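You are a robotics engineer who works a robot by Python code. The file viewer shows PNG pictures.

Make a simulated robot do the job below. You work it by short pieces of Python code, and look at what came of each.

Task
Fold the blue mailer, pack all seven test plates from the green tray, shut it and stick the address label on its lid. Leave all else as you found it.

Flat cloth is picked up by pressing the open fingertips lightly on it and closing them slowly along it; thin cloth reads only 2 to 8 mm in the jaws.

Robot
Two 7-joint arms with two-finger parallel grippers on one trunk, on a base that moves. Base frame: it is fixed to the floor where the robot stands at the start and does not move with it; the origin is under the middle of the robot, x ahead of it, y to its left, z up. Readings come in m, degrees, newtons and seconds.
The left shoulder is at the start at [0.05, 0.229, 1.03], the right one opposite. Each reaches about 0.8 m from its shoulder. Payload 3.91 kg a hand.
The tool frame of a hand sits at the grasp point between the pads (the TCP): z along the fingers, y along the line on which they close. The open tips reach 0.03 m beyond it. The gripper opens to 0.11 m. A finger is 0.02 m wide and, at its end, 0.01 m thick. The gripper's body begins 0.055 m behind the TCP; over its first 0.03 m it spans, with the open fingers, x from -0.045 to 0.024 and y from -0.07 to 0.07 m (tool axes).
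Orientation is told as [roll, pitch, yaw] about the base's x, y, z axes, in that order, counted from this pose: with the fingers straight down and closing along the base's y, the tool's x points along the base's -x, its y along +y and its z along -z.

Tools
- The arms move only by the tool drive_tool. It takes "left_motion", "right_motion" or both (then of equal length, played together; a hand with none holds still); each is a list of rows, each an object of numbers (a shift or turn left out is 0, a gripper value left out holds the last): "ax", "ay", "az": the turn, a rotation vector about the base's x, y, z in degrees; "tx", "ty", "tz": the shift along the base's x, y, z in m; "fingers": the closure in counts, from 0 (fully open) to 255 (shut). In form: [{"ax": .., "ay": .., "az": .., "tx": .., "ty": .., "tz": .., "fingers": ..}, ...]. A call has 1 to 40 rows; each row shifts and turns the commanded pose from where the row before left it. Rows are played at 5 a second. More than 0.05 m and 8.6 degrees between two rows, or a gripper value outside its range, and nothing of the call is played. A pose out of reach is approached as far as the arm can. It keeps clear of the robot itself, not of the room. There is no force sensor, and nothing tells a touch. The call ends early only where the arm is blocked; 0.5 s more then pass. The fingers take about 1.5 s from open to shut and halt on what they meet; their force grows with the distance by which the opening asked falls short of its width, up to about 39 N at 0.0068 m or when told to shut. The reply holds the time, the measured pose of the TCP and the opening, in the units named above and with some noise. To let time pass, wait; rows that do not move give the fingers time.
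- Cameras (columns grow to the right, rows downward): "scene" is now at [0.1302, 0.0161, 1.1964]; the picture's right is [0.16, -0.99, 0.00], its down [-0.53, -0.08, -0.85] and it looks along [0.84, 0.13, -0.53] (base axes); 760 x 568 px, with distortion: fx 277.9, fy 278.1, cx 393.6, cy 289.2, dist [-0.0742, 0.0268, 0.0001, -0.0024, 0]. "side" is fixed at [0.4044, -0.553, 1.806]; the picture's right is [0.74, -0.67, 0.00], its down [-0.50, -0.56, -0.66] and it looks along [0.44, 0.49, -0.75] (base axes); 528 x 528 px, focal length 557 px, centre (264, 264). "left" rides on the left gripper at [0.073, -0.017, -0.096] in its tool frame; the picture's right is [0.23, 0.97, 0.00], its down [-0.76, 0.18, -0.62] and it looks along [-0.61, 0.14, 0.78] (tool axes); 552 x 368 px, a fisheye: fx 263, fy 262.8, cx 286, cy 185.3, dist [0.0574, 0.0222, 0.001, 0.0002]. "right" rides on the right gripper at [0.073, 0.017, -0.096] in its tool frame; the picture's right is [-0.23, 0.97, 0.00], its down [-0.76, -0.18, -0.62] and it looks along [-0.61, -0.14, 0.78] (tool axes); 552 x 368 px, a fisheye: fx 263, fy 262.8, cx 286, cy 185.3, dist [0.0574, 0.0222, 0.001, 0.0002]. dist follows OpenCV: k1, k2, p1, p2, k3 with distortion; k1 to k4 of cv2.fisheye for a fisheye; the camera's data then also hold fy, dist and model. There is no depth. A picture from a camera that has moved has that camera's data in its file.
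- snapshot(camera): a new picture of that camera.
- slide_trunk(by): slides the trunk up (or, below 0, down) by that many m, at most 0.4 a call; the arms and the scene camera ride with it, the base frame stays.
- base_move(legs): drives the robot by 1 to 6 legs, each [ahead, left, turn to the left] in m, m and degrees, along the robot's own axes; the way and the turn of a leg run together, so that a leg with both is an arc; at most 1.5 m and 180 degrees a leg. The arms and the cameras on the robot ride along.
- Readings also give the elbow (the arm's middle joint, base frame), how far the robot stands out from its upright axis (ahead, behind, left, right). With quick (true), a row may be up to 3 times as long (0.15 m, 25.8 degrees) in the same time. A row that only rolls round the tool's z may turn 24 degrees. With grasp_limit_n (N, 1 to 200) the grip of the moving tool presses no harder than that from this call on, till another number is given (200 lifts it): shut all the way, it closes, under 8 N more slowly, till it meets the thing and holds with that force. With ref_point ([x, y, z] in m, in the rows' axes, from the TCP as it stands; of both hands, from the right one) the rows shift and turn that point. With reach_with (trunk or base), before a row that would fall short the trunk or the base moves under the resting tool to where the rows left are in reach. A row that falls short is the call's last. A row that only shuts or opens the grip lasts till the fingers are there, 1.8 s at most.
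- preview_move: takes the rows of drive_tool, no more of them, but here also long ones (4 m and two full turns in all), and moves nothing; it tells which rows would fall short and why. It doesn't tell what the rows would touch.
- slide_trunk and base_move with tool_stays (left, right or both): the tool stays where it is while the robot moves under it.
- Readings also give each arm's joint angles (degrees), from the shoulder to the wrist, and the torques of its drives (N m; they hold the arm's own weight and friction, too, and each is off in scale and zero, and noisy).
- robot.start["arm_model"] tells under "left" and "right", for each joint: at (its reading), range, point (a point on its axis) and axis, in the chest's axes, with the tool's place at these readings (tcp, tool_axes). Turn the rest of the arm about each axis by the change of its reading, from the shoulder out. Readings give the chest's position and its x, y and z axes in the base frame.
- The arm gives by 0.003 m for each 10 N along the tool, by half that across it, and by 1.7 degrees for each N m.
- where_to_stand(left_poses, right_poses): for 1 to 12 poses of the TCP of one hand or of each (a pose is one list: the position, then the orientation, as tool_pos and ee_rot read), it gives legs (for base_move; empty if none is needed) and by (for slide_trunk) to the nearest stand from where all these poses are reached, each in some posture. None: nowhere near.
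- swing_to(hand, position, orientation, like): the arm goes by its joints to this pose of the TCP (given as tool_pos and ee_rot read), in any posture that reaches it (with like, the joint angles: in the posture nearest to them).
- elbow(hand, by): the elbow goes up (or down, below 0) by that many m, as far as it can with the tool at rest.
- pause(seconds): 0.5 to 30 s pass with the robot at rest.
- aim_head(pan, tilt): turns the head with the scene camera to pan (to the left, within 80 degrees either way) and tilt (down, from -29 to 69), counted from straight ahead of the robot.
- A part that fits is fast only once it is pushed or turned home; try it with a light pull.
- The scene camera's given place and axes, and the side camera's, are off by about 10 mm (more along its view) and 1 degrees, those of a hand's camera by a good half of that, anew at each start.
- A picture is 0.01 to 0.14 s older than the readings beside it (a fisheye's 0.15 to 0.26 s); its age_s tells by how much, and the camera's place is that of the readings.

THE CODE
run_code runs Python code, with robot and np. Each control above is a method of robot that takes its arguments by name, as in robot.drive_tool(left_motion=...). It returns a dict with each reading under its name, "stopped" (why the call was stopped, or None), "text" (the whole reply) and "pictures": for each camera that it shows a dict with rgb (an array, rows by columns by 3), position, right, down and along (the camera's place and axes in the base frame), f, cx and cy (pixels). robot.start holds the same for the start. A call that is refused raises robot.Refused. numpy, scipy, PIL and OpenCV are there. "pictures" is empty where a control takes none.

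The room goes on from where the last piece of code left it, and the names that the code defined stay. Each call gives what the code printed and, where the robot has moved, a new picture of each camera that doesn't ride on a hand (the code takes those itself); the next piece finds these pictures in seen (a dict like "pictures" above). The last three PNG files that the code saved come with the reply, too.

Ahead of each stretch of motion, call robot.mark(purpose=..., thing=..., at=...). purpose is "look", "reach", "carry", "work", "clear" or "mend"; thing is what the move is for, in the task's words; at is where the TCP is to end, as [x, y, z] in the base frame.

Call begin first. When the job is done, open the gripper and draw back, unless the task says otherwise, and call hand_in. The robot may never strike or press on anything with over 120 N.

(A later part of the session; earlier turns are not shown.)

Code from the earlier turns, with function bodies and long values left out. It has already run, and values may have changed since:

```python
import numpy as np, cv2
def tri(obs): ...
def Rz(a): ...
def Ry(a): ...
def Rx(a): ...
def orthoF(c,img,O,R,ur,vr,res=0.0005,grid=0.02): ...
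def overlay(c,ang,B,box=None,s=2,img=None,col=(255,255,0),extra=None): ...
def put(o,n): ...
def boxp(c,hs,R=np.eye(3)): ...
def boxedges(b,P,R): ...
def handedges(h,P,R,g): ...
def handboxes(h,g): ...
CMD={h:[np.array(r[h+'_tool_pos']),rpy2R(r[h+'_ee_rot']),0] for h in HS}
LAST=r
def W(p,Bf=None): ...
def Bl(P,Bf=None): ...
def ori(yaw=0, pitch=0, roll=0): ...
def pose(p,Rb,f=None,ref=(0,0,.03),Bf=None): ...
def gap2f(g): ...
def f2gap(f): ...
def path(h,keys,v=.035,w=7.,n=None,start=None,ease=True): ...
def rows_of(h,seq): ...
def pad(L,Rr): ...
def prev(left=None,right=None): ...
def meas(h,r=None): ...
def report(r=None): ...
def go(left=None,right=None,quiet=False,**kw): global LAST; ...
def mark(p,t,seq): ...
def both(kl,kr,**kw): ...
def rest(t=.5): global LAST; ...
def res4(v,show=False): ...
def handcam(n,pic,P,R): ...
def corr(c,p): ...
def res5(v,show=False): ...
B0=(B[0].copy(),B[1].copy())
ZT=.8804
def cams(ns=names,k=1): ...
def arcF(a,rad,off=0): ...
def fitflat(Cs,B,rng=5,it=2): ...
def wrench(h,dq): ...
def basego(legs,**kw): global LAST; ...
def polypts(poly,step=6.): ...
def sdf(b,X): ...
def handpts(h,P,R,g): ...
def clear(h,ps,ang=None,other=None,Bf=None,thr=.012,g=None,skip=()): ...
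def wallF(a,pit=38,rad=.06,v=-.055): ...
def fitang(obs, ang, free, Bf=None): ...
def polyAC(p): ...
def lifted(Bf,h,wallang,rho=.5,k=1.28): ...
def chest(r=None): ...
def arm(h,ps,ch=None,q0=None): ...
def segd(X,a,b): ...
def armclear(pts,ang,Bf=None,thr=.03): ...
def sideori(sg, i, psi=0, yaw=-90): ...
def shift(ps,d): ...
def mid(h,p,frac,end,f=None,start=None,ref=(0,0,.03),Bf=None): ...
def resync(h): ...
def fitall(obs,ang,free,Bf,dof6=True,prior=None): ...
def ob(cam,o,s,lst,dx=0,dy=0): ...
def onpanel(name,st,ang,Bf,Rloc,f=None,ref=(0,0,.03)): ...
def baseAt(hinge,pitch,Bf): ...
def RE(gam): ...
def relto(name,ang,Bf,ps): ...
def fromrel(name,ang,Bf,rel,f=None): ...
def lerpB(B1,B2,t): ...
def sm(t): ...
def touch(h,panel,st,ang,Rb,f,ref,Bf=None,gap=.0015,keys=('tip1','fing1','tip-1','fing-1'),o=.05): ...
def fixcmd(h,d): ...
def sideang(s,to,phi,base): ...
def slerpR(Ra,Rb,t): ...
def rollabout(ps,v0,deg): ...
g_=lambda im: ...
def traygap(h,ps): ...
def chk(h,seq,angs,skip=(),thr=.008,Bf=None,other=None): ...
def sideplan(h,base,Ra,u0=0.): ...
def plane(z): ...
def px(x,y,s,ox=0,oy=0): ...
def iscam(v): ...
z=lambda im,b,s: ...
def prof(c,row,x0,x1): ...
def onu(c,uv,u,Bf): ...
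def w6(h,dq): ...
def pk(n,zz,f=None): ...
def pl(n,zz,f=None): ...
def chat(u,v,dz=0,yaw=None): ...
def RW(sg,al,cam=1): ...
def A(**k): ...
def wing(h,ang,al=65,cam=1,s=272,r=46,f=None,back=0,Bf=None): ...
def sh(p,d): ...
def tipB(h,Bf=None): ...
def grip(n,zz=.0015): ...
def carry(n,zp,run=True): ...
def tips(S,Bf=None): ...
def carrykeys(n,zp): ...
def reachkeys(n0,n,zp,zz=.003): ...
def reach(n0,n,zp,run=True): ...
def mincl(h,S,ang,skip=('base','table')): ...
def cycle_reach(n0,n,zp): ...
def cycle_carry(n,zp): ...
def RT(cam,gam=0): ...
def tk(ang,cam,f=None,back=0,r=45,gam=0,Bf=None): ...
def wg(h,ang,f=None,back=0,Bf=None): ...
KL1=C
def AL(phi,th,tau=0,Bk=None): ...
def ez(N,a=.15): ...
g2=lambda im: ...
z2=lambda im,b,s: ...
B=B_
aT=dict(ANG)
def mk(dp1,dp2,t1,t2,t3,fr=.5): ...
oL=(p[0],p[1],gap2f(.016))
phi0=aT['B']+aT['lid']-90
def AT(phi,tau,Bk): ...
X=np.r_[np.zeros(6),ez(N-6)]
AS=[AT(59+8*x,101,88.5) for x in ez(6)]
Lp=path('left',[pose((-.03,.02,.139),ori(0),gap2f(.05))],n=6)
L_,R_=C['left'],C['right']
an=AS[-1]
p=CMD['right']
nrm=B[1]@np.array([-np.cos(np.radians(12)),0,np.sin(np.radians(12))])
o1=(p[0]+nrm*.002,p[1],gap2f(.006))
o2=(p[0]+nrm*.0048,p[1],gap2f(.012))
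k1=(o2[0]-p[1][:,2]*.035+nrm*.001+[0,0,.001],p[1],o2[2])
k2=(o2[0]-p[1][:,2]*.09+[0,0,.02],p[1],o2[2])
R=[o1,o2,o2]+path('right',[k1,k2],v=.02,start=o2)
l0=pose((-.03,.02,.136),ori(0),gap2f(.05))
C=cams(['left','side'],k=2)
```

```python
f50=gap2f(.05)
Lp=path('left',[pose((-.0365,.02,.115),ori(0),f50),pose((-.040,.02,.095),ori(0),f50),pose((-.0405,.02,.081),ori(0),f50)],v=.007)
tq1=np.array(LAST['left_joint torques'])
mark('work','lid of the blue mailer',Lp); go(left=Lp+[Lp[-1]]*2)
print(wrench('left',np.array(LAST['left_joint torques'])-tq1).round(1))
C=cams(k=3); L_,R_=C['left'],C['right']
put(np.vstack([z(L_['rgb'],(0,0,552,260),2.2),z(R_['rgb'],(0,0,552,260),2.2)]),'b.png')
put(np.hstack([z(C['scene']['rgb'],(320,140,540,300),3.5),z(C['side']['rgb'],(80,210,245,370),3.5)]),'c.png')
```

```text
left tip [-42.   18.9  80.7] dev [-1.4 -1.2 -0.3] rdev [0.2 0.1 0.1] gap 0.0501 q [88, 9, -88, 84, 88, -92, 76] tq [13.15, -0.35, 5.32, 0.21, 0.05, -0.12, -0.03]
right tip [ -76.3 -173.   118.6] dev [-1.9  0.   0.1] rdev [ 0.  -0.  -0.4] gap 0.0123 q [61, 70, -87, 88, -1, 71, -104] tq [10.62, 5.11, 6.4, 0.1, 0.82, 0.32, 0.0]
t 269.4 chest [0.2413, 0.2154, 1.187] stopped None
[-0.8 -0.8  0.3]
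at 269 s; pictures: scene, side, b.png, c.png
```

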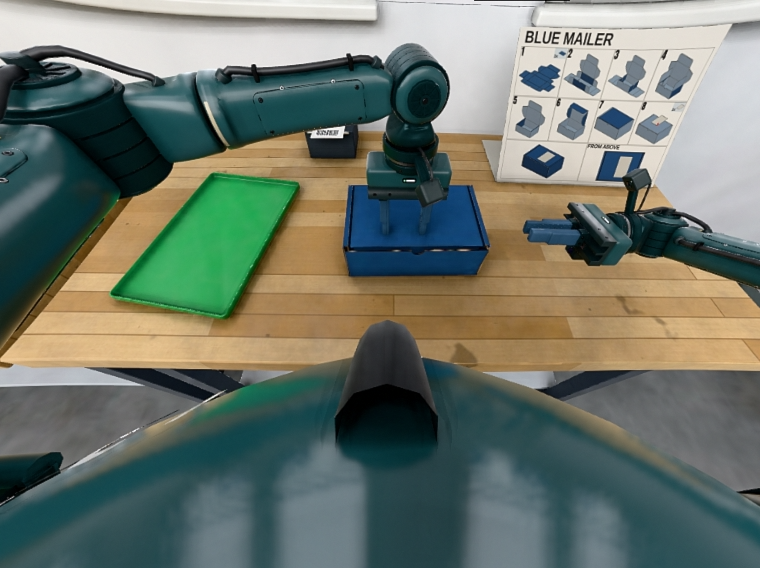

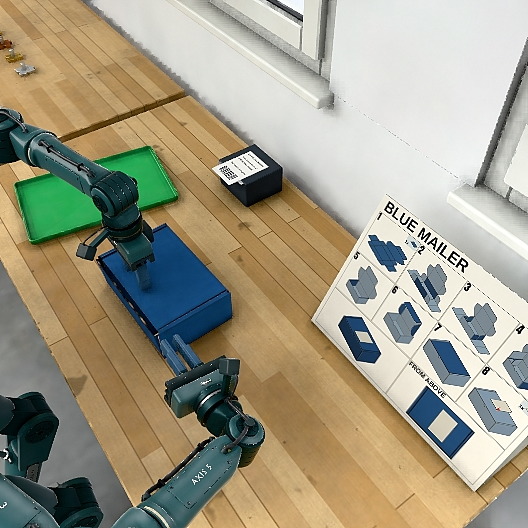

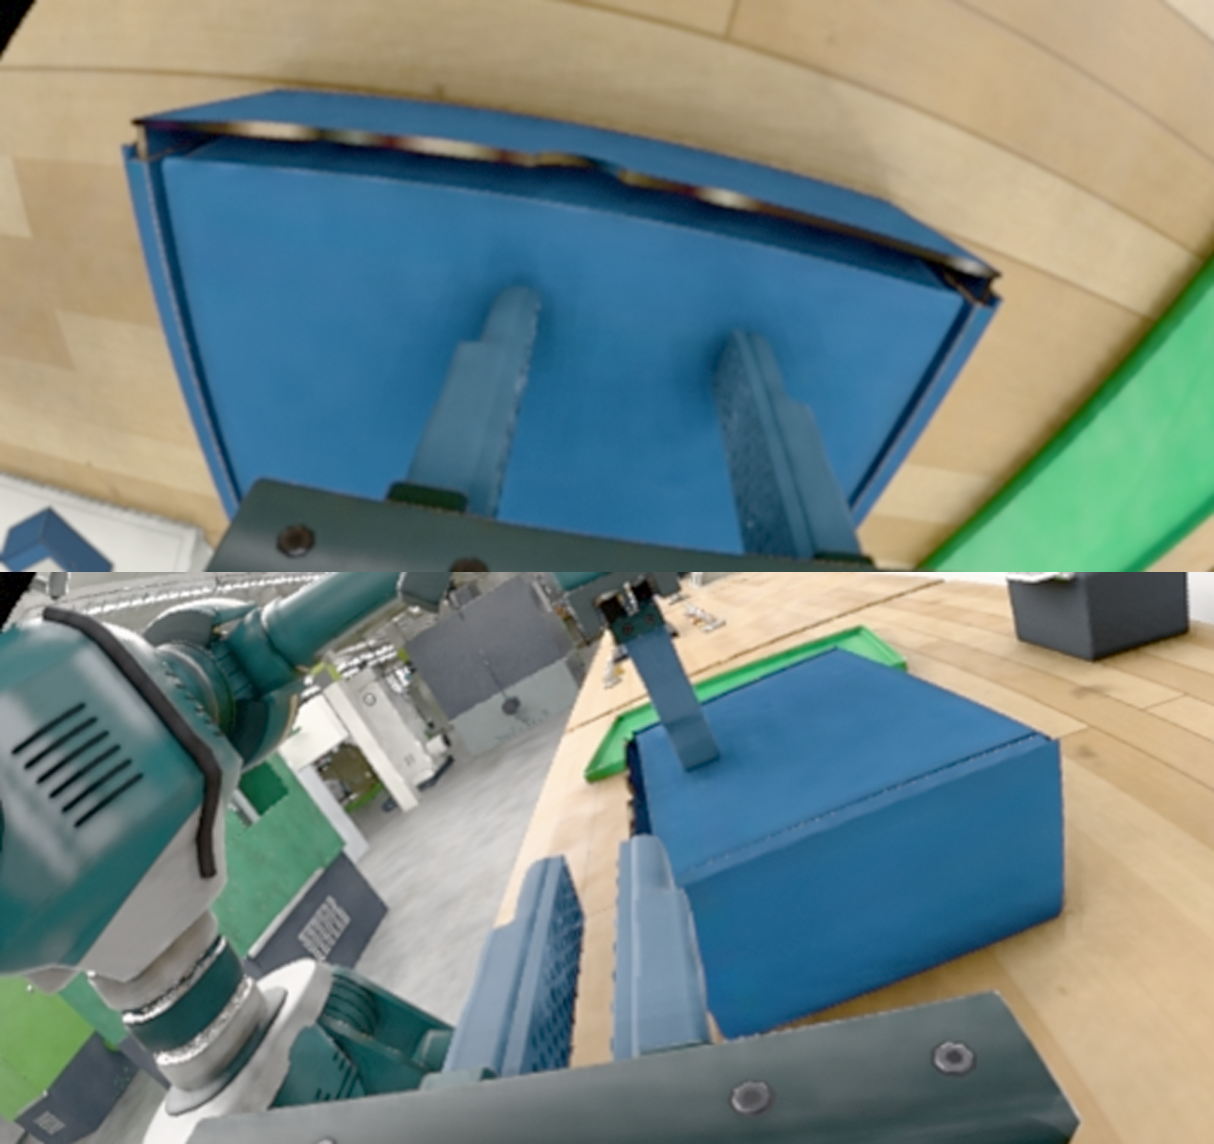

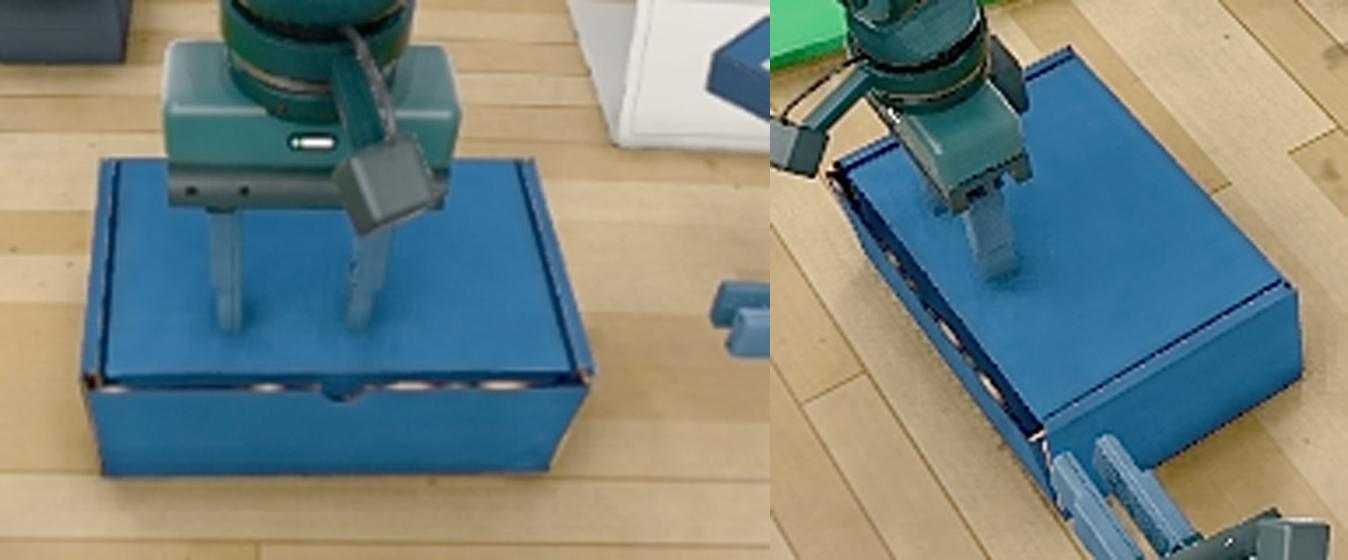

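```python
Ls=KL1['left']; Cs=cams(['side'],k=6)['side']
put(z(Ls['rgb'],(425,10,552,150),8),'a.png'); put(cv2.resize(Cs['rgb'][135:215,205:292],None,fx=12,fy=12,interpolation=cv2.INTER_CUBIC),'b.png')
ims=[orthoF(c,c['rgb'],plane(.074),B0[1],(.28,.47),(.16,.31),res=.00025,grid=.01) for c in (Ls,Cs)]
put(np.hstack(ims),'c.png')
```

```text
at 269 s; pictures: a.png, b.png, c.png
```

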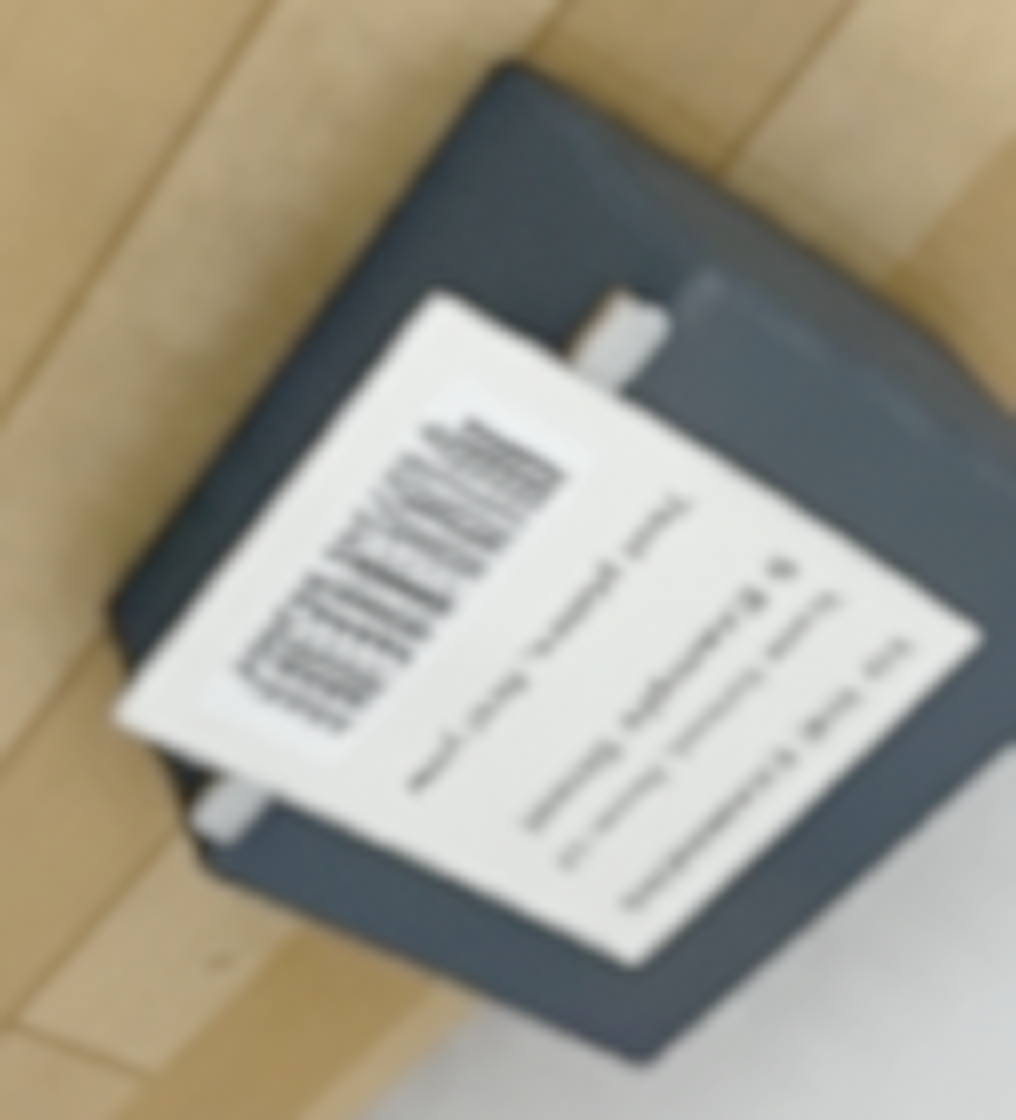

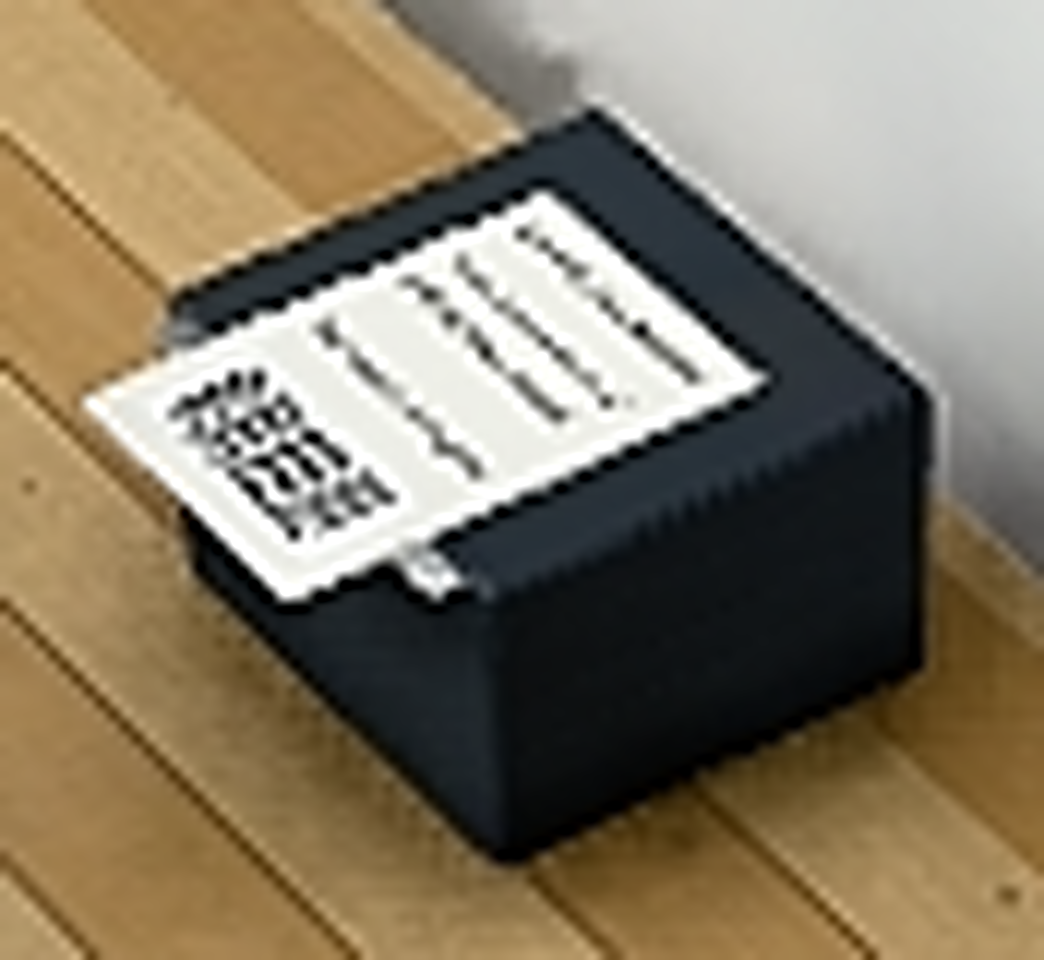

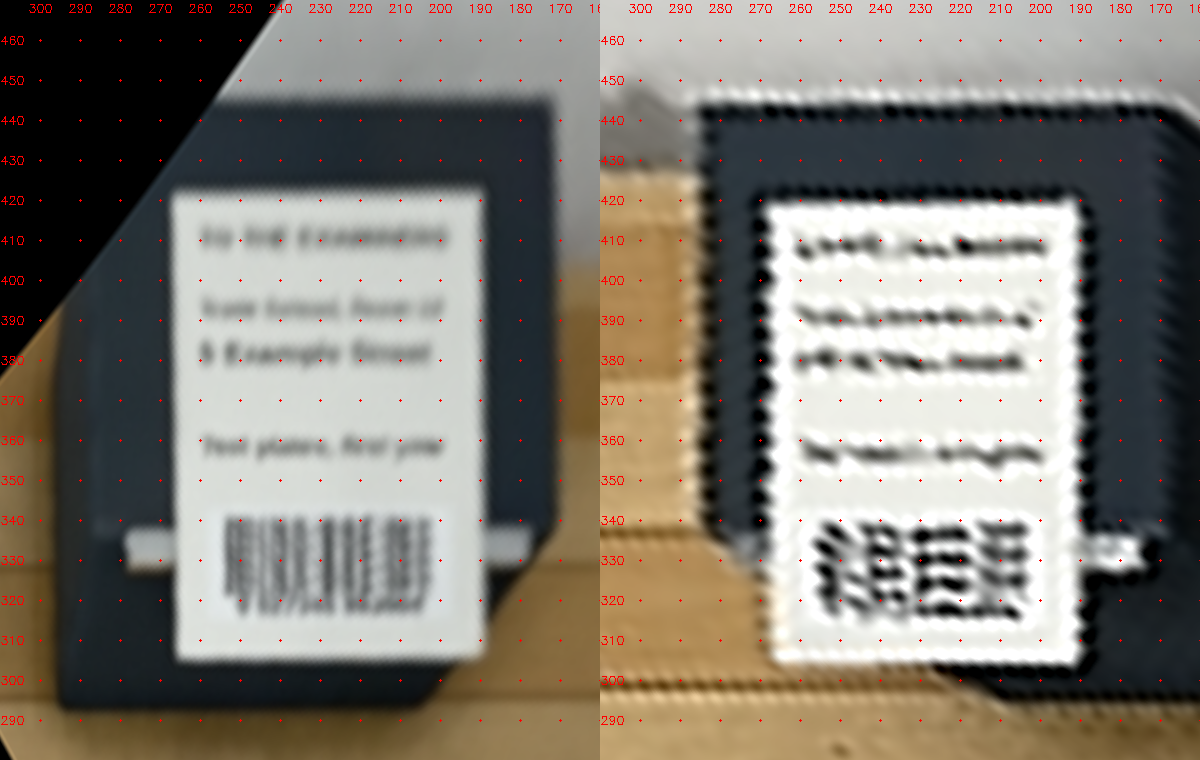

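```python
for a,b in (((438,290),(85,400)),((112,713),(285,600)),((985,633),(540,192)),((632,968),(768,378))):
    X,e=tri([(Ls,px(*a,8,425,10)),(Cs,px(*b,12,205,135))]); print((Bl(X,B0)*1000).round(1),round((X[2]-ZT)*1000,1),e)
put(cv2.resize(Cs['rgb'][290:500,320:528],None,fx=5.5,fy=5.5,interpolation=cv2.INTER_CUBIC),'a.png')
Sc=cams(['scene'],k=6)['scene']; put(cv2.resize(Sc['rgb'][90:195,490:700],None,fx=6,fy=6,interpolation=cv2.INTER_CUBIC),'b.png')
```

```text
[305.5 266.3  72.7] 73.8 [array([0.1, 0.1]), array([-0.,  0.])]
[304.4 190.7  73.8] 74.9 [array([-0.3, -0.2]), array([ 0.1, -0.1])]
[418.3 267.9  74.4] 75.5 [array([-0.9, -0.6]), array([ 0.2, -0.5])]
[419.7 190.   74.7] 75.8 [array([-0.3, -0.2]), array([ 0.1, -0.2])]
at 269 s; pictures: a.png, b.png
```

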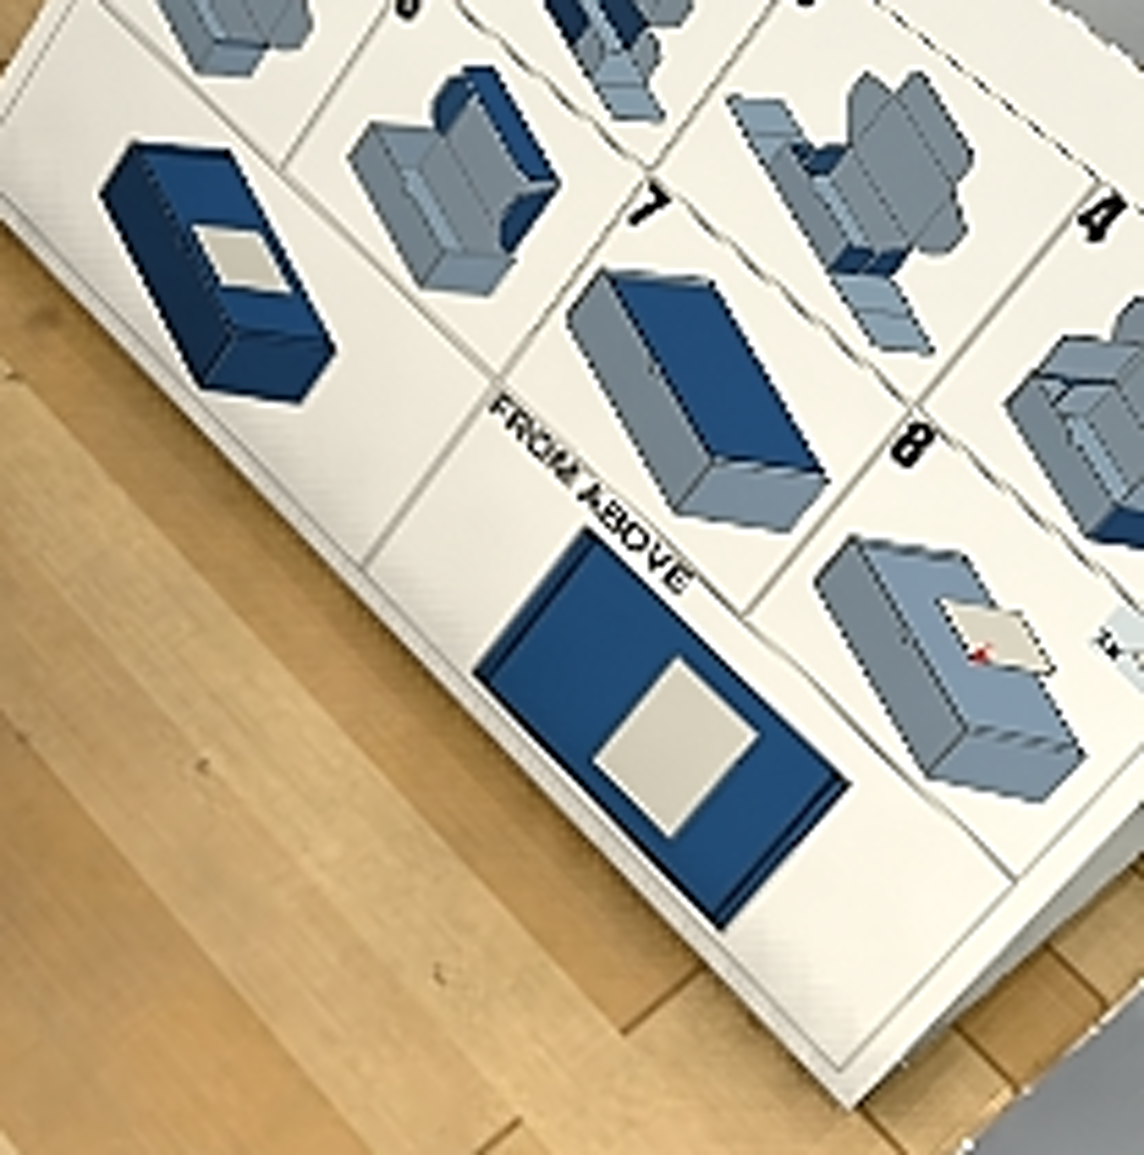

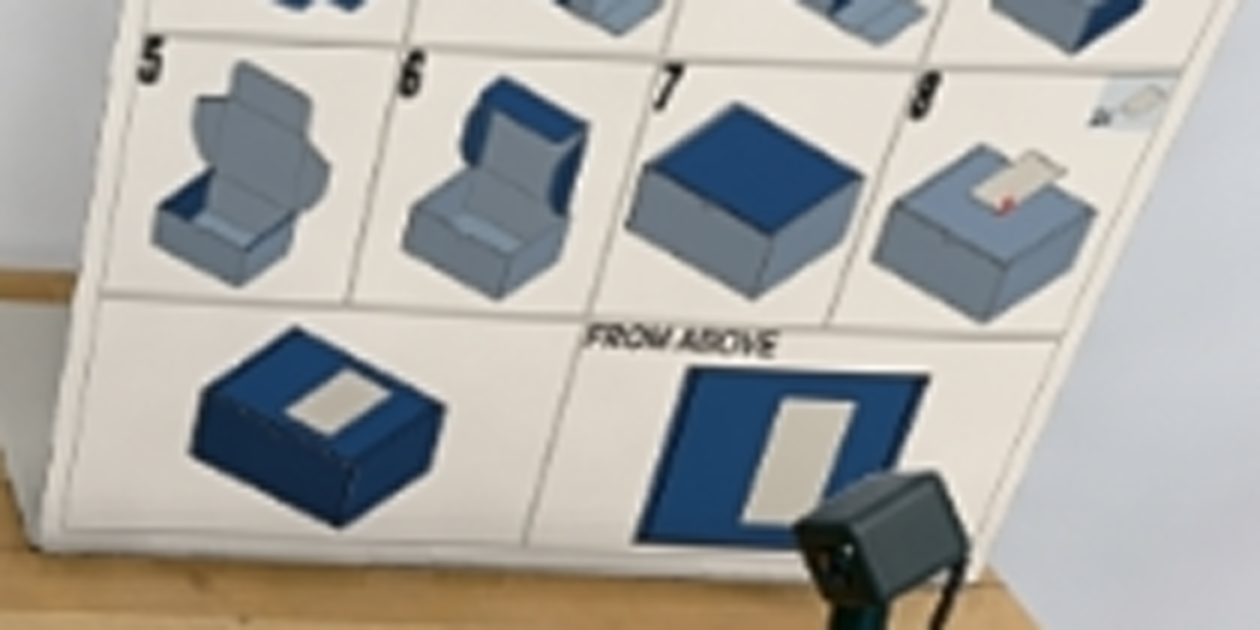

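```python
H=cv2.getPerspectiveTransform(np.float32([(588,525),(850,785),(722,932),(473,672)]),np.float32([(81,122),(81,-122),(-81,-122),(-81,122)]))
q_=cv2.perspectiveTransform(np.float32([[(680,657),(757,735),(670,838),(594,760)]]),H)[0]; print(q_.round(1),q_.mean(0))
C=cams(k=4); L_,R_=C['left'],C['right']
an=AT(90,88,89)
obs=ob('left',(0,0),2.2,[((140,122),'F',(-161,-117)),((995,275),'F',(-161,117)),((127,150),'oR',(-80,-202)),((997,300),'oL',(-80,202)),((165,160),'lid',(316,-109.5)),((958,295),'lid',(316,109.5)),((280,92),'F',(-80,-117))])
obs+=ob('right',(0,0),2.2,[((1058,742),'oR',(80,-202)),((1060,912),'oR',(80,-121)),((1040,735),'B',(161,-117))],dy=572)
a_,B_=fitall(obs,an,['F','B','lid'],B,dof6=False)
put(np.hstack([overlay(C['scene'],a_,B_,box=(320,160,520,300),s=4,img=g_(C['scene']['rgb'])),overlay(C['side'],a_,B_,box=(80,215,245,355),s=4,img=g_(C['side']['rgb']))]),'c.png')
print(Bl(B_[0],B0),np.degrees(np.arctan2(*(B0[1].T@B_[1])[[1,0],0])))
def HR(pitch=0,cam=1):
    zt=np.array([np.cos(np.radians(pitch)),0,-np.sin(np.radians(pitch))]); xt=np.array([0,cam,0.]); return np.array([xt,np.cross(zt,xt),zt]).T
for cam in (1,-1):
    q=np.array(LAST['left_joint angles'],float); s0=CMD['left']; s1=pose((.26,.228,.073),HR(0,cam),Bf=B0)
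    for x in np.linspace(0,1,12): q,e_,pts=arm('left',(s0[0]*(1-x)+s1[0]*x,slerpR(s0[1],s1[1],x)),None,q)
    for s in (s1,pose((.322,.228,.073),HR(0,cam),Bf=B0),pose((.26,.228,.12),HR(0,cam),Bf=B0),pose((.1,.13,.13),HR(4,cam),Bf=B0),pose((-.041,-.02,.097),HR(8,cam),Bf=B_),pose((-.075,-.02,.1),HR(8,cam),Bf=B_)):
        q,e_,pts=arm('left',s,None,q); print(cam,q.round().astype(int).tolist(),round(e_,1),(Bl(pts[3],B0)*1000).round(),(Bl(pts[5],B0)*1000).round())
```

```text
[[ 56.8  16.2]
 [ 56.3 -55.9]
 [-57.2 -55.9]
 [-57.7  17.1]] [ -0.4487 -19.6146]
pose [ 3.  -0.5  0.  -0.  -0.   1.4] {'F': 85.2, 'B': 91.0, 'lid': 90.7} res [5.9, 4.1, 3.7, 2.9, 0.7, 1.0, 0.6, 3.6, 4.0, 7.0]
[0.0468 0.0347 0.0004] 1.9343326506031284
1 [92, 13, -145, 75, -10, -66, 58] 0.0 [-100.  365.  302.] [ 40. 228.  73.]
1 [87, 7, -144, 53, -10, -52, 61] 0.0 [-97. 335. 271.] [102. 228.  73.]
1 [100, 15, -145, 82, -7, -65, 56] 0.0 [-104.  375.  339.] [ 40. 228. 120.]
1 [104, 8, -137, 113, 6, -94, 47] 0.0 [-101.  335.  364.] [-119.  130.  145.]
1 [87, -9, -123, 106, 11, -112, 37] 0.0 [-102.  241.  281.] [-211.    6.  128.]
1 [95, -18, -128, 110, 25, -115, 49] 0.0 [-114.  198.  320.] [-245.    5.  131.]
-1 [35, 16, -41, 75, -50, -33, 172] 0.0 [-220.  380.   67.] [ 40. 228.  73.]
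-1 [40, 0, -19, 53, -70, -15, 172] 0.0 [-189.  302.   81.] [102. 228.  73.]
-1 [34, 13, -32, 82, -38, -32, 152] 0.0 [-222.  364.   61.] [ 40. 228. 120.]
-1 [17, 7, -42, 113, -44, -58, 141] 0.0 [-301.  330.   13.] [-119.  130.  145.]
-1 [9, -8, -59, 106, -65, -71, 147] 0.0 [-345.  246.    6.] [-211.    6.  128.]
-1 [6, -7, -63, 110, -69, -73, 146] 0.0 [-365.  249.    3.] [-245.    5.  131.]
at 269 s; pictures: c.png
```

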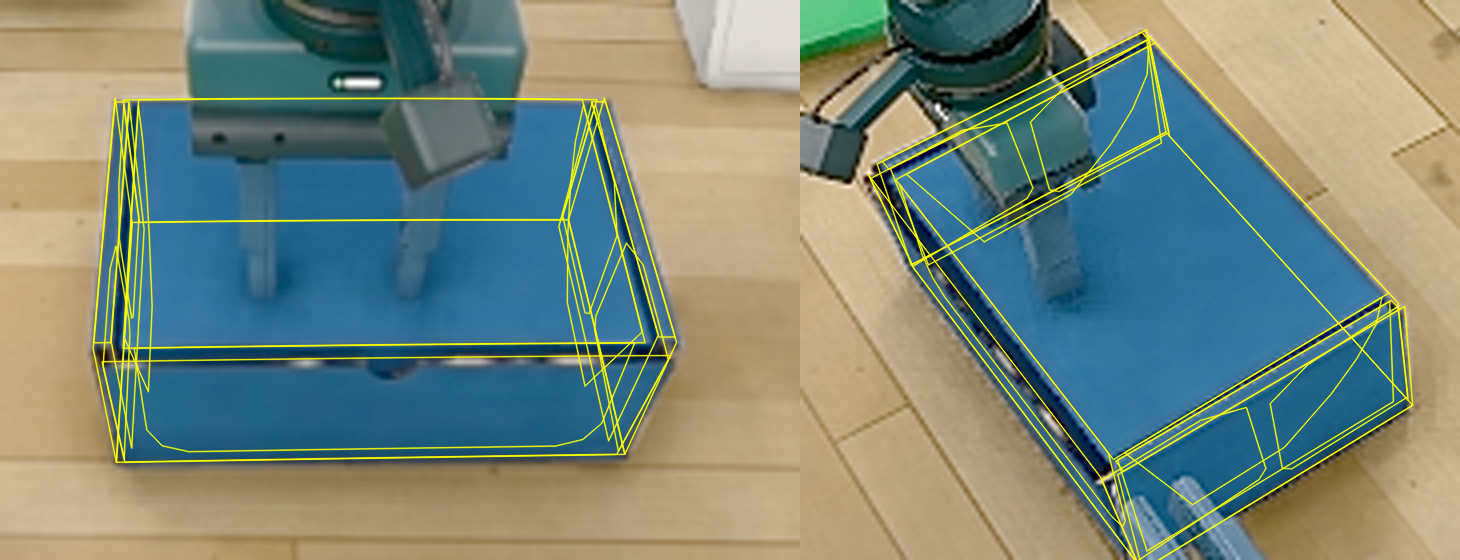

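```python
B=B_; ANG=dict(a_)
ZL=ZT+.0745-B0[0][2]; print(ZL)
f30=gap2f(.03)
def HY(yaw,pitch=0): return Rz(yaw)@HR(pitch,1)
def plan(yw):
    dv=np.array([np.cos(np.radians(yw)),np.sin(np.radians(yw)),0]); g=np.array([.3215,.2283,ZL])
    e=pose(g-dv*.05,HY(yw),f30,Bf=B0)
    k=[pose((-.043,.022,.105),ori(-1),f50),mid('left',(.02,.09,.135),.3,e,f30),mid('left',(.12,.17,.125),.68,e,f30),mid('left',(.195,.19,.09),.94,e,f30),e]
    S1=path('left',k,v=.035,w=7.5); gp=pose(g,HY(yw),255,Bf=B0)
    up=pose(g-dv*.03+[0,0,.035],HY(yw),255,Bf=B0); pp=pose((-.0405,-.02,.097),Ry(8)@HY(yw),255)
    S2=path('left',[up,pose((.12,.10,.135),HY(yw,2),255),pose((-.03,-.01,.125),Ry(6)@HY(yw),255),pp],start=gp,v=.04)
    rt=(pp[0]-pp[1][:,2]*.035,pp[1],f30)
    return S1,gp,S2,rt
for yw in (0,-12):
    S1,gp,S2,rt=plan(yw); print(yw,len(S1),len(S2),mincl('left',S1[2:]+[gp]+S2[:-2],ANG,skip=()),min(traygap('left',s) for s in S1+[gp]+S2))
    t=prev(S1+[gp]+S2+[rt])
```

```text
0.07340000000000002
0 21 13 [(-5, 24, 'rail', 'iL'), (-5, 24, 'rail', 'lid'), (-5, 24, 'rail', 'oL'), (-5, 24, 'rail', 'sL')] 21
36 rows: every row is in reach
-12 22 13 [(-5, 25, 'rail', 'oL'), (-5, 25, 'rail', 'sL'), (-2, 30, 'rail', 'F'), (-1, 25, 'rail', 'eBL')] 8
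37 rows: every row is in reach
at 269 s; pictures: scene, side
```

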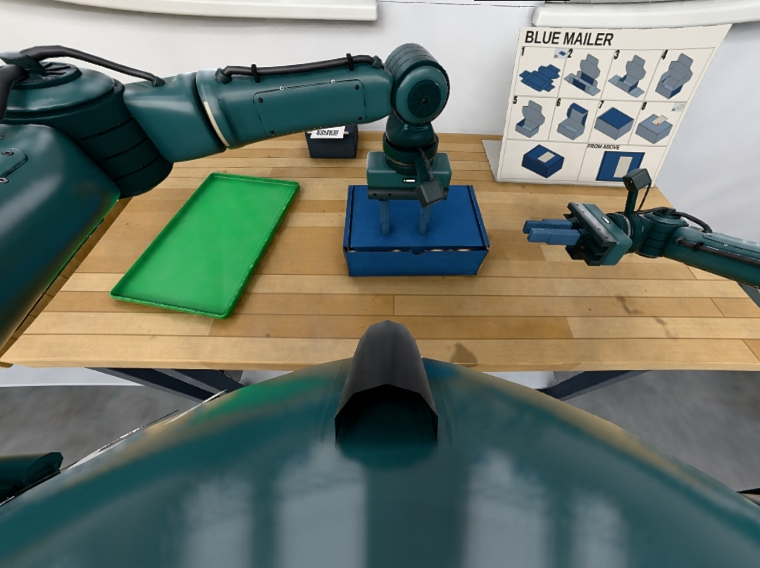

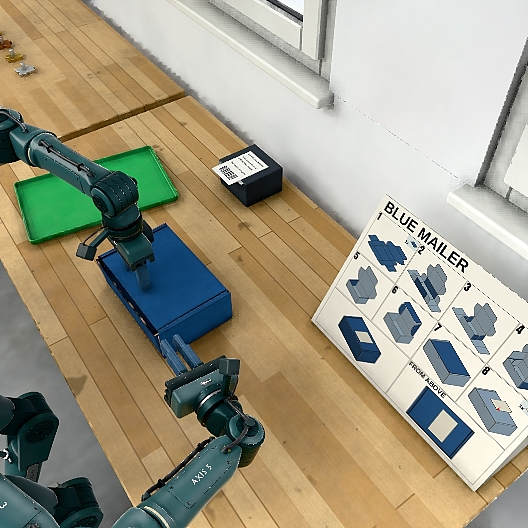

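```python
S1,gp,S2,rt=plan(0); m=mincl('left',S1[2:],ANG,skip=()); print(m); tips(S1)
q=np.array(LAST['left_joint angles'],float)
for s in S1: q,e_,pts=arm('left',s,None,q); c=armclear(pts,ANG,thr=.02); (print(c) if c else None)
assert m[0][0]>=8
robot.mark(purpose='reach',thing='address label',at=[float(x) for x in gp[0].round(4)]); go(left=S1); print(tipB('left',B0))
C=cams(k=4); L_,R_=C['left'],C['right']
LAB=W(np.array([(.305,.1905,ZL),(.305,.2665,ZL),(.419,.2675,ZL),(.419,.190,ZL)]),B0) if False else np.array([W(x,B0) for x in [(.305,.1905,ZL),(.305,.2665,ZL),(.419,.2675,ZL),(.419,.190,ZL)]])
put(overlay(L_,None,B,s=2.2,extra=[LAB]),'a.png')
put(np.hstack([overlay(C['scene'],ANG,B,box=(320,160,520,300),s=4,img=g_(C['scene']['rgb'])),z(C['side']['rgb'],(80,215,245,355),4)]),'c.png')
put(overlay(R_,ANG,B,box=(200,0,552,260),s=3,img=g_(R_['rgb'])),'b.png')
```

```text
[(0, 14, 'rail', 'oL'), (0, 14, 'rail', 'sL'), (3, 14, 'rail', 'eBL'), (4, 13, 'rail', 'oL')]
[[-43, 22, 87], [-43, 22, 104], [-40, 26, 112], [-30, 37, 120], [-17, 52, 127], [-1, 69, 131], [14, 85, 134], [29, 98, 136], [43, 112, 136], [59, 126, 135], [74, 140, 133], [91, 153, 130], [107, 163, 127], [123, 171, 124], [139, 179, 119], [154, 185, 112], [171, 189, 102], [191, 190, 92], [211, 189, 82], [226, 187, 75], [231, 186, 73]]
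Traceback (most recent call last):
  File "code161", line 4, in <module>
    assert m[0][0]>=8
           ^^^^^^^^^^
AssertionError
at 269 s; pictures: none, as the robot has not moved
```

```python
g=np.array([.3215,.2283,ZL]); e=pose(g-[.05,0,0],HY(0),f30,Bf=B0)
k=[pose((-.043,.022,.105),ori(-1),f50),mid('left',(.015,.10,.14),.3,e,f30),mid('left',(.11,.19,.145),.66,e,f30),mid('left',(.195,.205,.105),.93,e,f30),e]
S1=path('left',k,v=.035,w=7.5); m=mincl('left',S1[2:],ANG,skip=()); print(m,min(traygap('left',s) for s in S1)); t=prev(S1)
assert m[0][0]>=10 and 'every row' in t
robot.mark(purpose='reach',thing='address label',at=[float(x) for x in gp[0].round(4)]); go(left=S1); print(tipB('left',B0))
C=cams(k=4); L_,R_=C['left'],C['right']
LAB=np.array([W(x,B0) for x in [(.305,.1905,ZL),(.305,.2665,ZL),(.419,.2675,ZL),(.419,.190,ZL)]])
put(overlay(L_,None,B,s=2.2,extra=[LAB]),'a.png')
put(np.hstack([overlay(C['scene'],ANG,B,box=(320,160,520,300),s=4,img=g_(C['scene']['rgb'])),z(C['side']['rgb'],(80,215,245,355),4)]),'c.png')
put(overlay(R_,ANG,B,box=(200,0,552,260),s=3,img=g_(R_['rgb'])),'b.png')
```

```text
[(16, 18, 'rail', 'table'), (18, 14, 'rail', 'oL'), (18, 14, 'rail', 'sL')] 21
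21 rows: every row is in reach
left tip [230.  183.6  71.9] dev [-1.1 -2.3 -1.2] rdev [-0.  -0.2  0. ] gap 0.0306 q [82, 22, -122, 73, -22, -60, 42] tq [15.78, -0.25, 5.42, -1.38, -0.49, -0.6, -0.04]
right tip [ -83.4 -170.6  118.1] dev [-1.9 -0.  -0.4] rdev [ 0.  -0.  -0.4] gap 0.0123 q [61, 71, -86, 89, -1, 71, -103] tq [10.31, 4.04, 6.07, 0.31, 0.8, 0.25, 0.02]
t 274.1 chest [0.2412, 0.2162, 1.1801] stopped None
[0.2704 0.2259 0.0723]
at 274 s; pictures: scene, side, a.png, c.png, b.png
```

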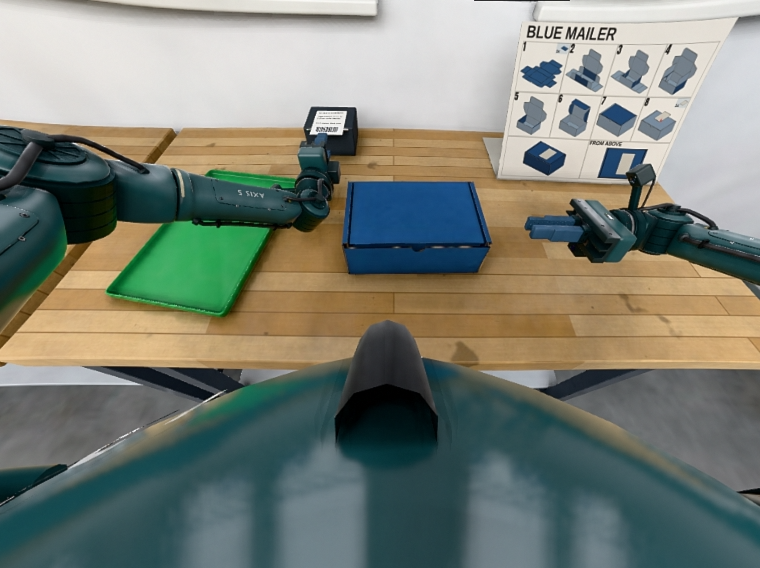

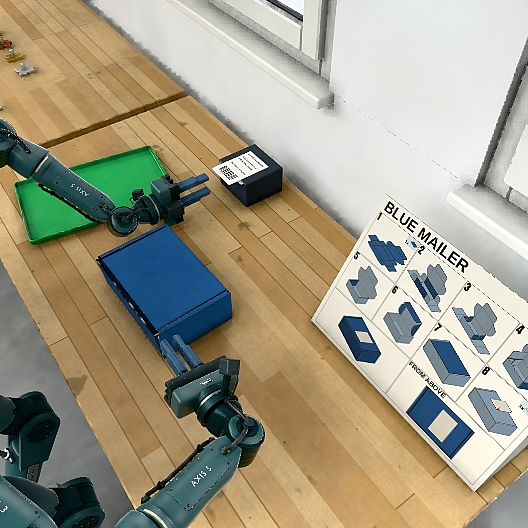

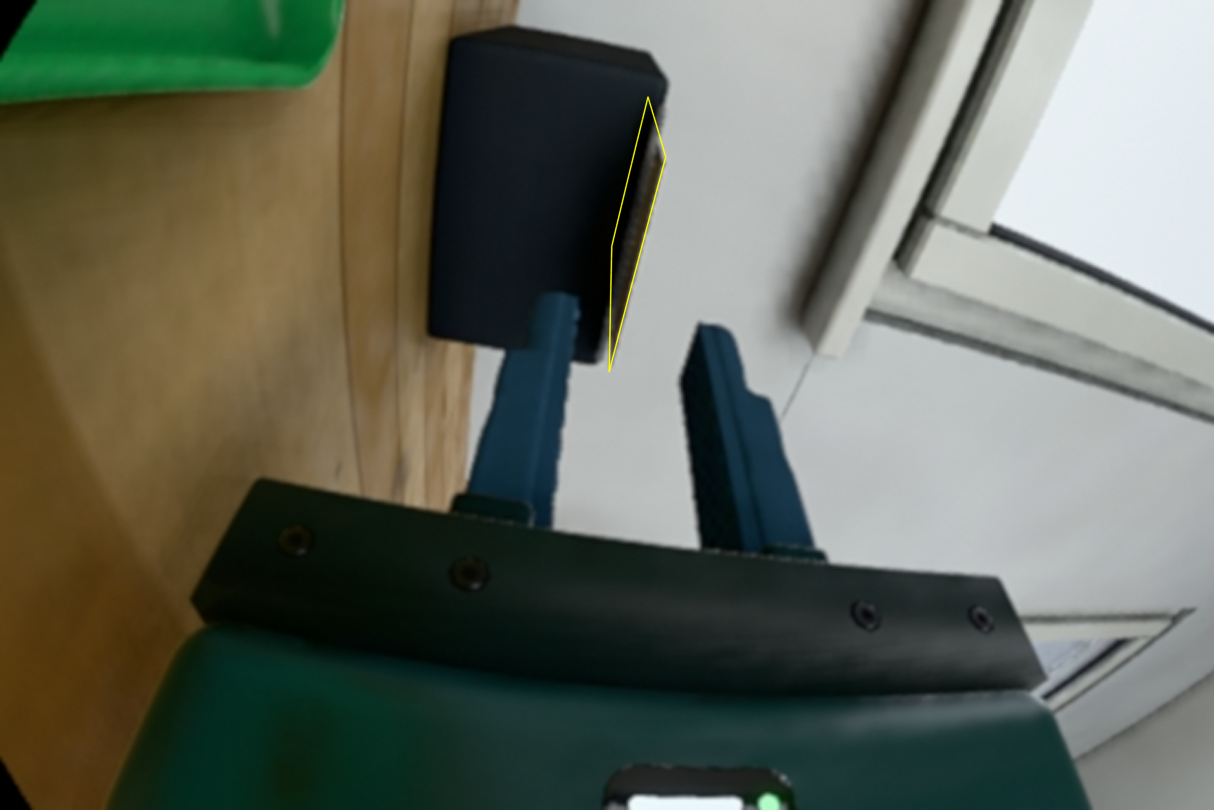

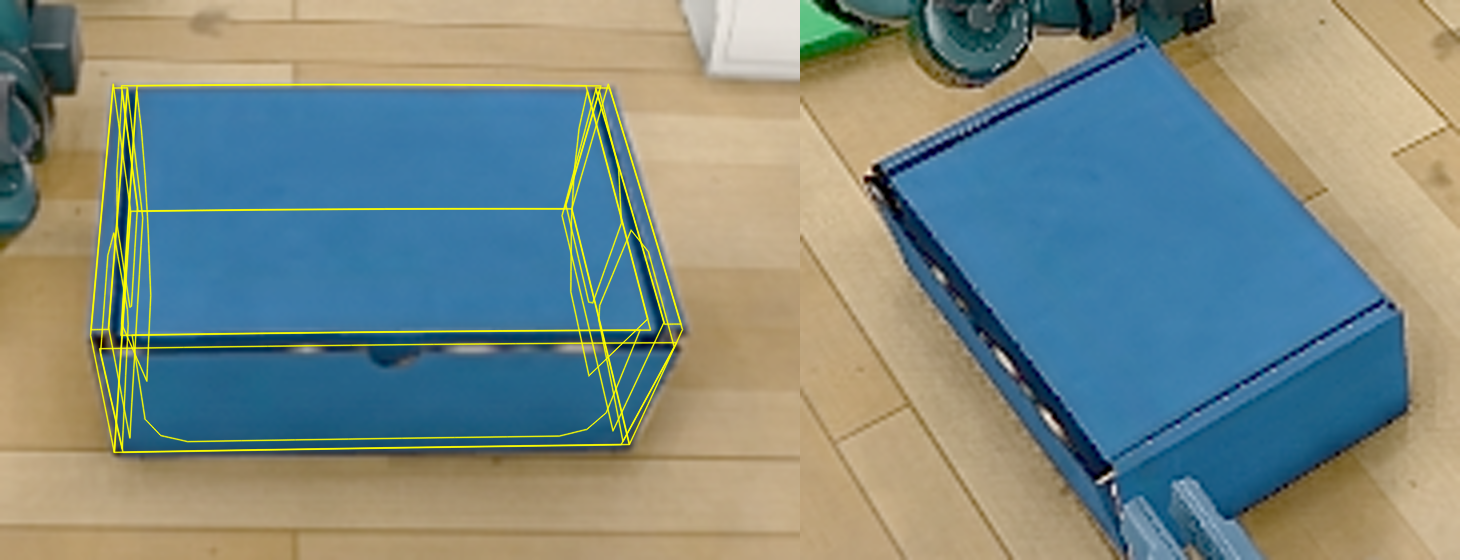

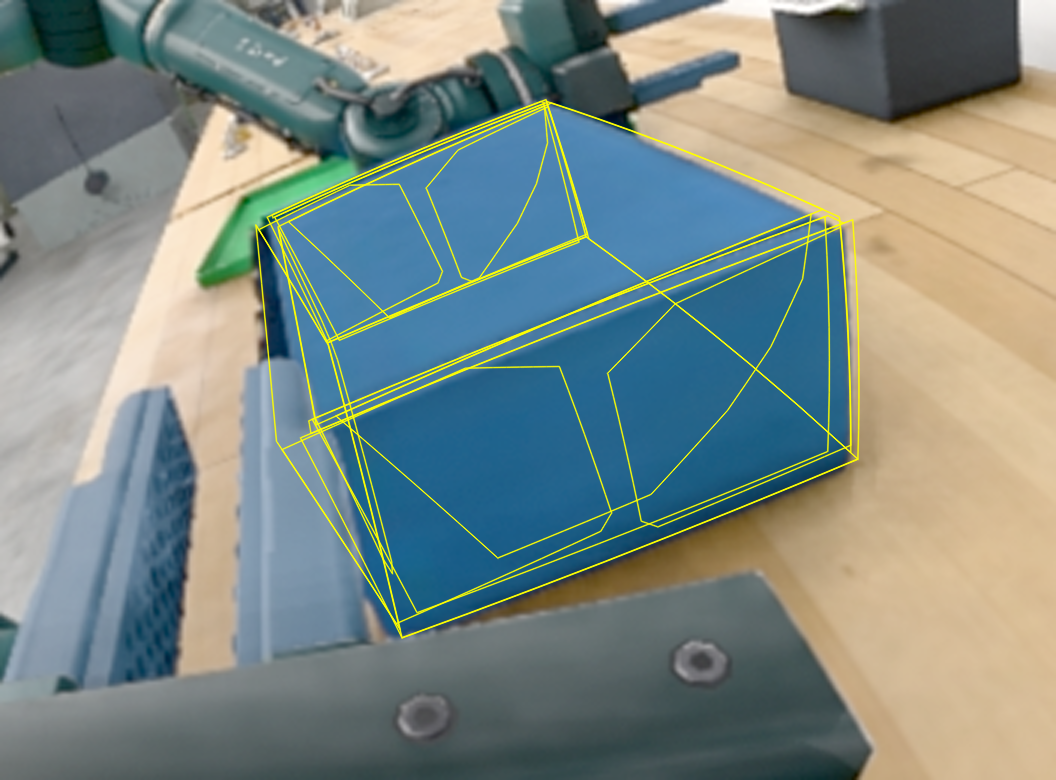

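```python
C=cams(['left'],k=10); L_=C['left']
g3=lambda im:(255*np.clip(im/200.,0,1)**.55).astype(np.uint8)
put(np.hstack([cv2.resize(g3(L_['rgb'])[25:180,255:325],None,fx=7,fy=7,interpolation=cv2.INTER_CUBIC),overlay(L_,None,B,box=(255,25,325,180),s=7,img=g3(L_['rgb']),extra=[LAB])]),'a.png')
print(Bl(L_['position'],B0))
```

```text
[0.1422 0.3021 0.0518]
at 274 s; pictures: a.png
```

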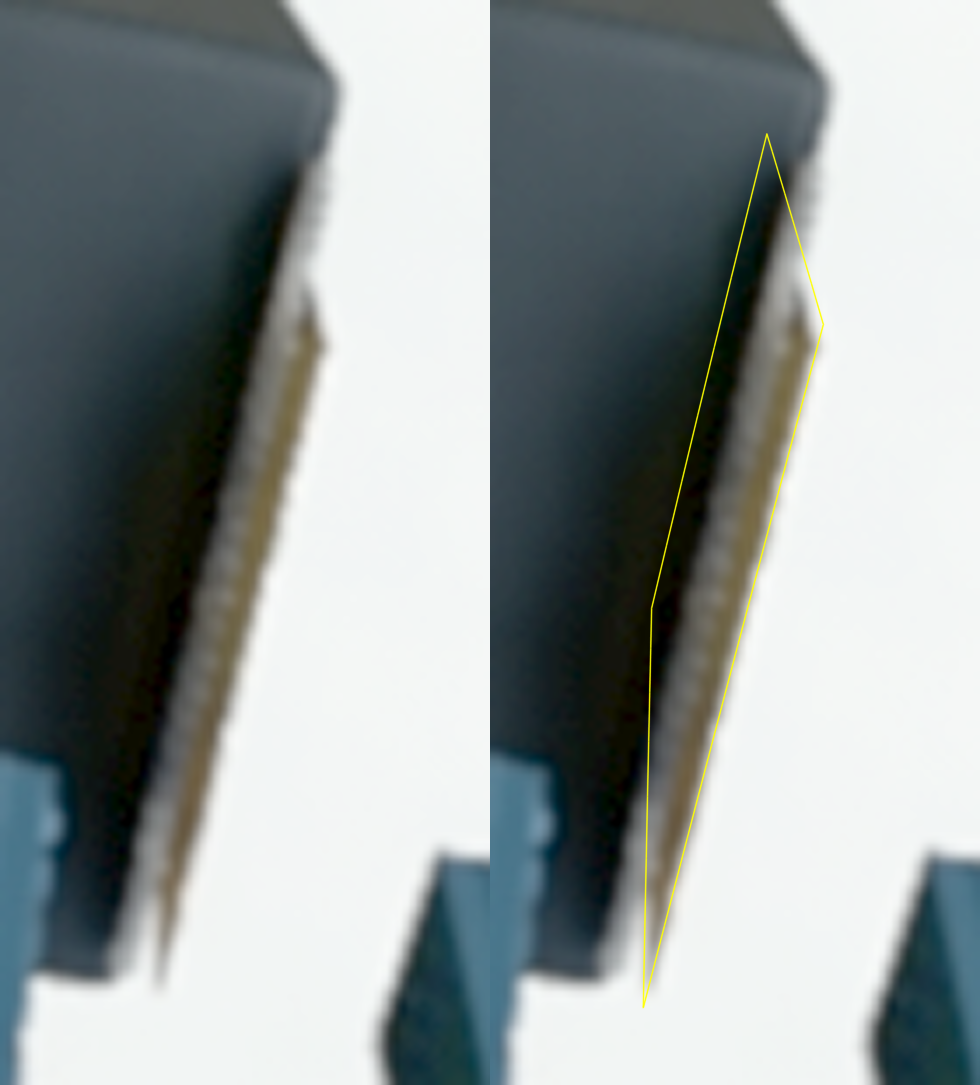

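```python
fixcmd('left',[-1,-1.5,-.8])
gp=pose(g,HY(0),gap2f(.014),Bf=B0); Lp=path('left',[gp],v=.013)
go(left=Lp); print(tipB('left',B0))
d=tipB('left',B0)-g; print(d)
gc=pose(g-np.array([0,0,np.clip(d[2],-.0015,.0015)*.7]),HY(0),255,Bf=B0)
go(left=[gc]*4); print(tipB('left',B0))
C=cams(['left','side'],k=4); L_=C['left']
put(np.hstack([cv2.resize(g3(L_['rgb'])[25:245,200:380],None,fx=4,fy=4,interpolation=cv2.INTER_CUBIC),cv2.resize(C['side']['rgb'][130:218,200:290],None,fx=10,fy=10,interpolation=cv2.INTER_CUBIC)[:,:700]]),'a.png')
```

```text
left tip [281.2 183.6  72.4] dev [ 0.1 -0.7 -0.7] rdev [-0.  -0.2  0. ] gap 0.0136 q [79, 15, -120, 55, -23, -49, 46] tq [17.35, 0.05, 4.61, -1.38, -0.41, -0.73, -0.11]
right tip [ -83.3 -170.6  118.5] dev [-1.8 -0.  -0. ] rdev [ 0.   0.  -0.5] gap 0.0123 q [61, 71, -86, 89, -1, 71, -103] tq [9.77, 4.69, 6.66, -0.15, 0.86, 0.33, -0.06]
t 275.4 chest [0.2413, 0.2162, 1.1801] stopped None
[0.3217 0.2276 0.0728]
[ 0.0002 -0.0007 -0.0006]
left tip [281.  183.2  73.8] dev [-0.  -1.   0.3] rdev [-0.  -0.2  0. ] gap 0.0003 q [79, 15, -120, 55, -23, -49, 46] tq [16.86, -0.85, 4.49, -1.38, -0.54, -0.56, -0.06]
right tip [ -83.4 -170.5  118.5] dev [-1.9  0.1 -0. ] rdev [ 0.  -0.  -0.4] gap 0.0123 q [61, 71, -86, 89, -1, 71, -103] tq [10.1, 4.46, 6.32, -0.06, 0.71, 0.31, -0.04]
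t 276.6 chest [0.2412, 0.2163, 1.1801] stopped None
[0.3215 0.2273 0.0742]
at 277 s; pictures: scene, side, a.png
```

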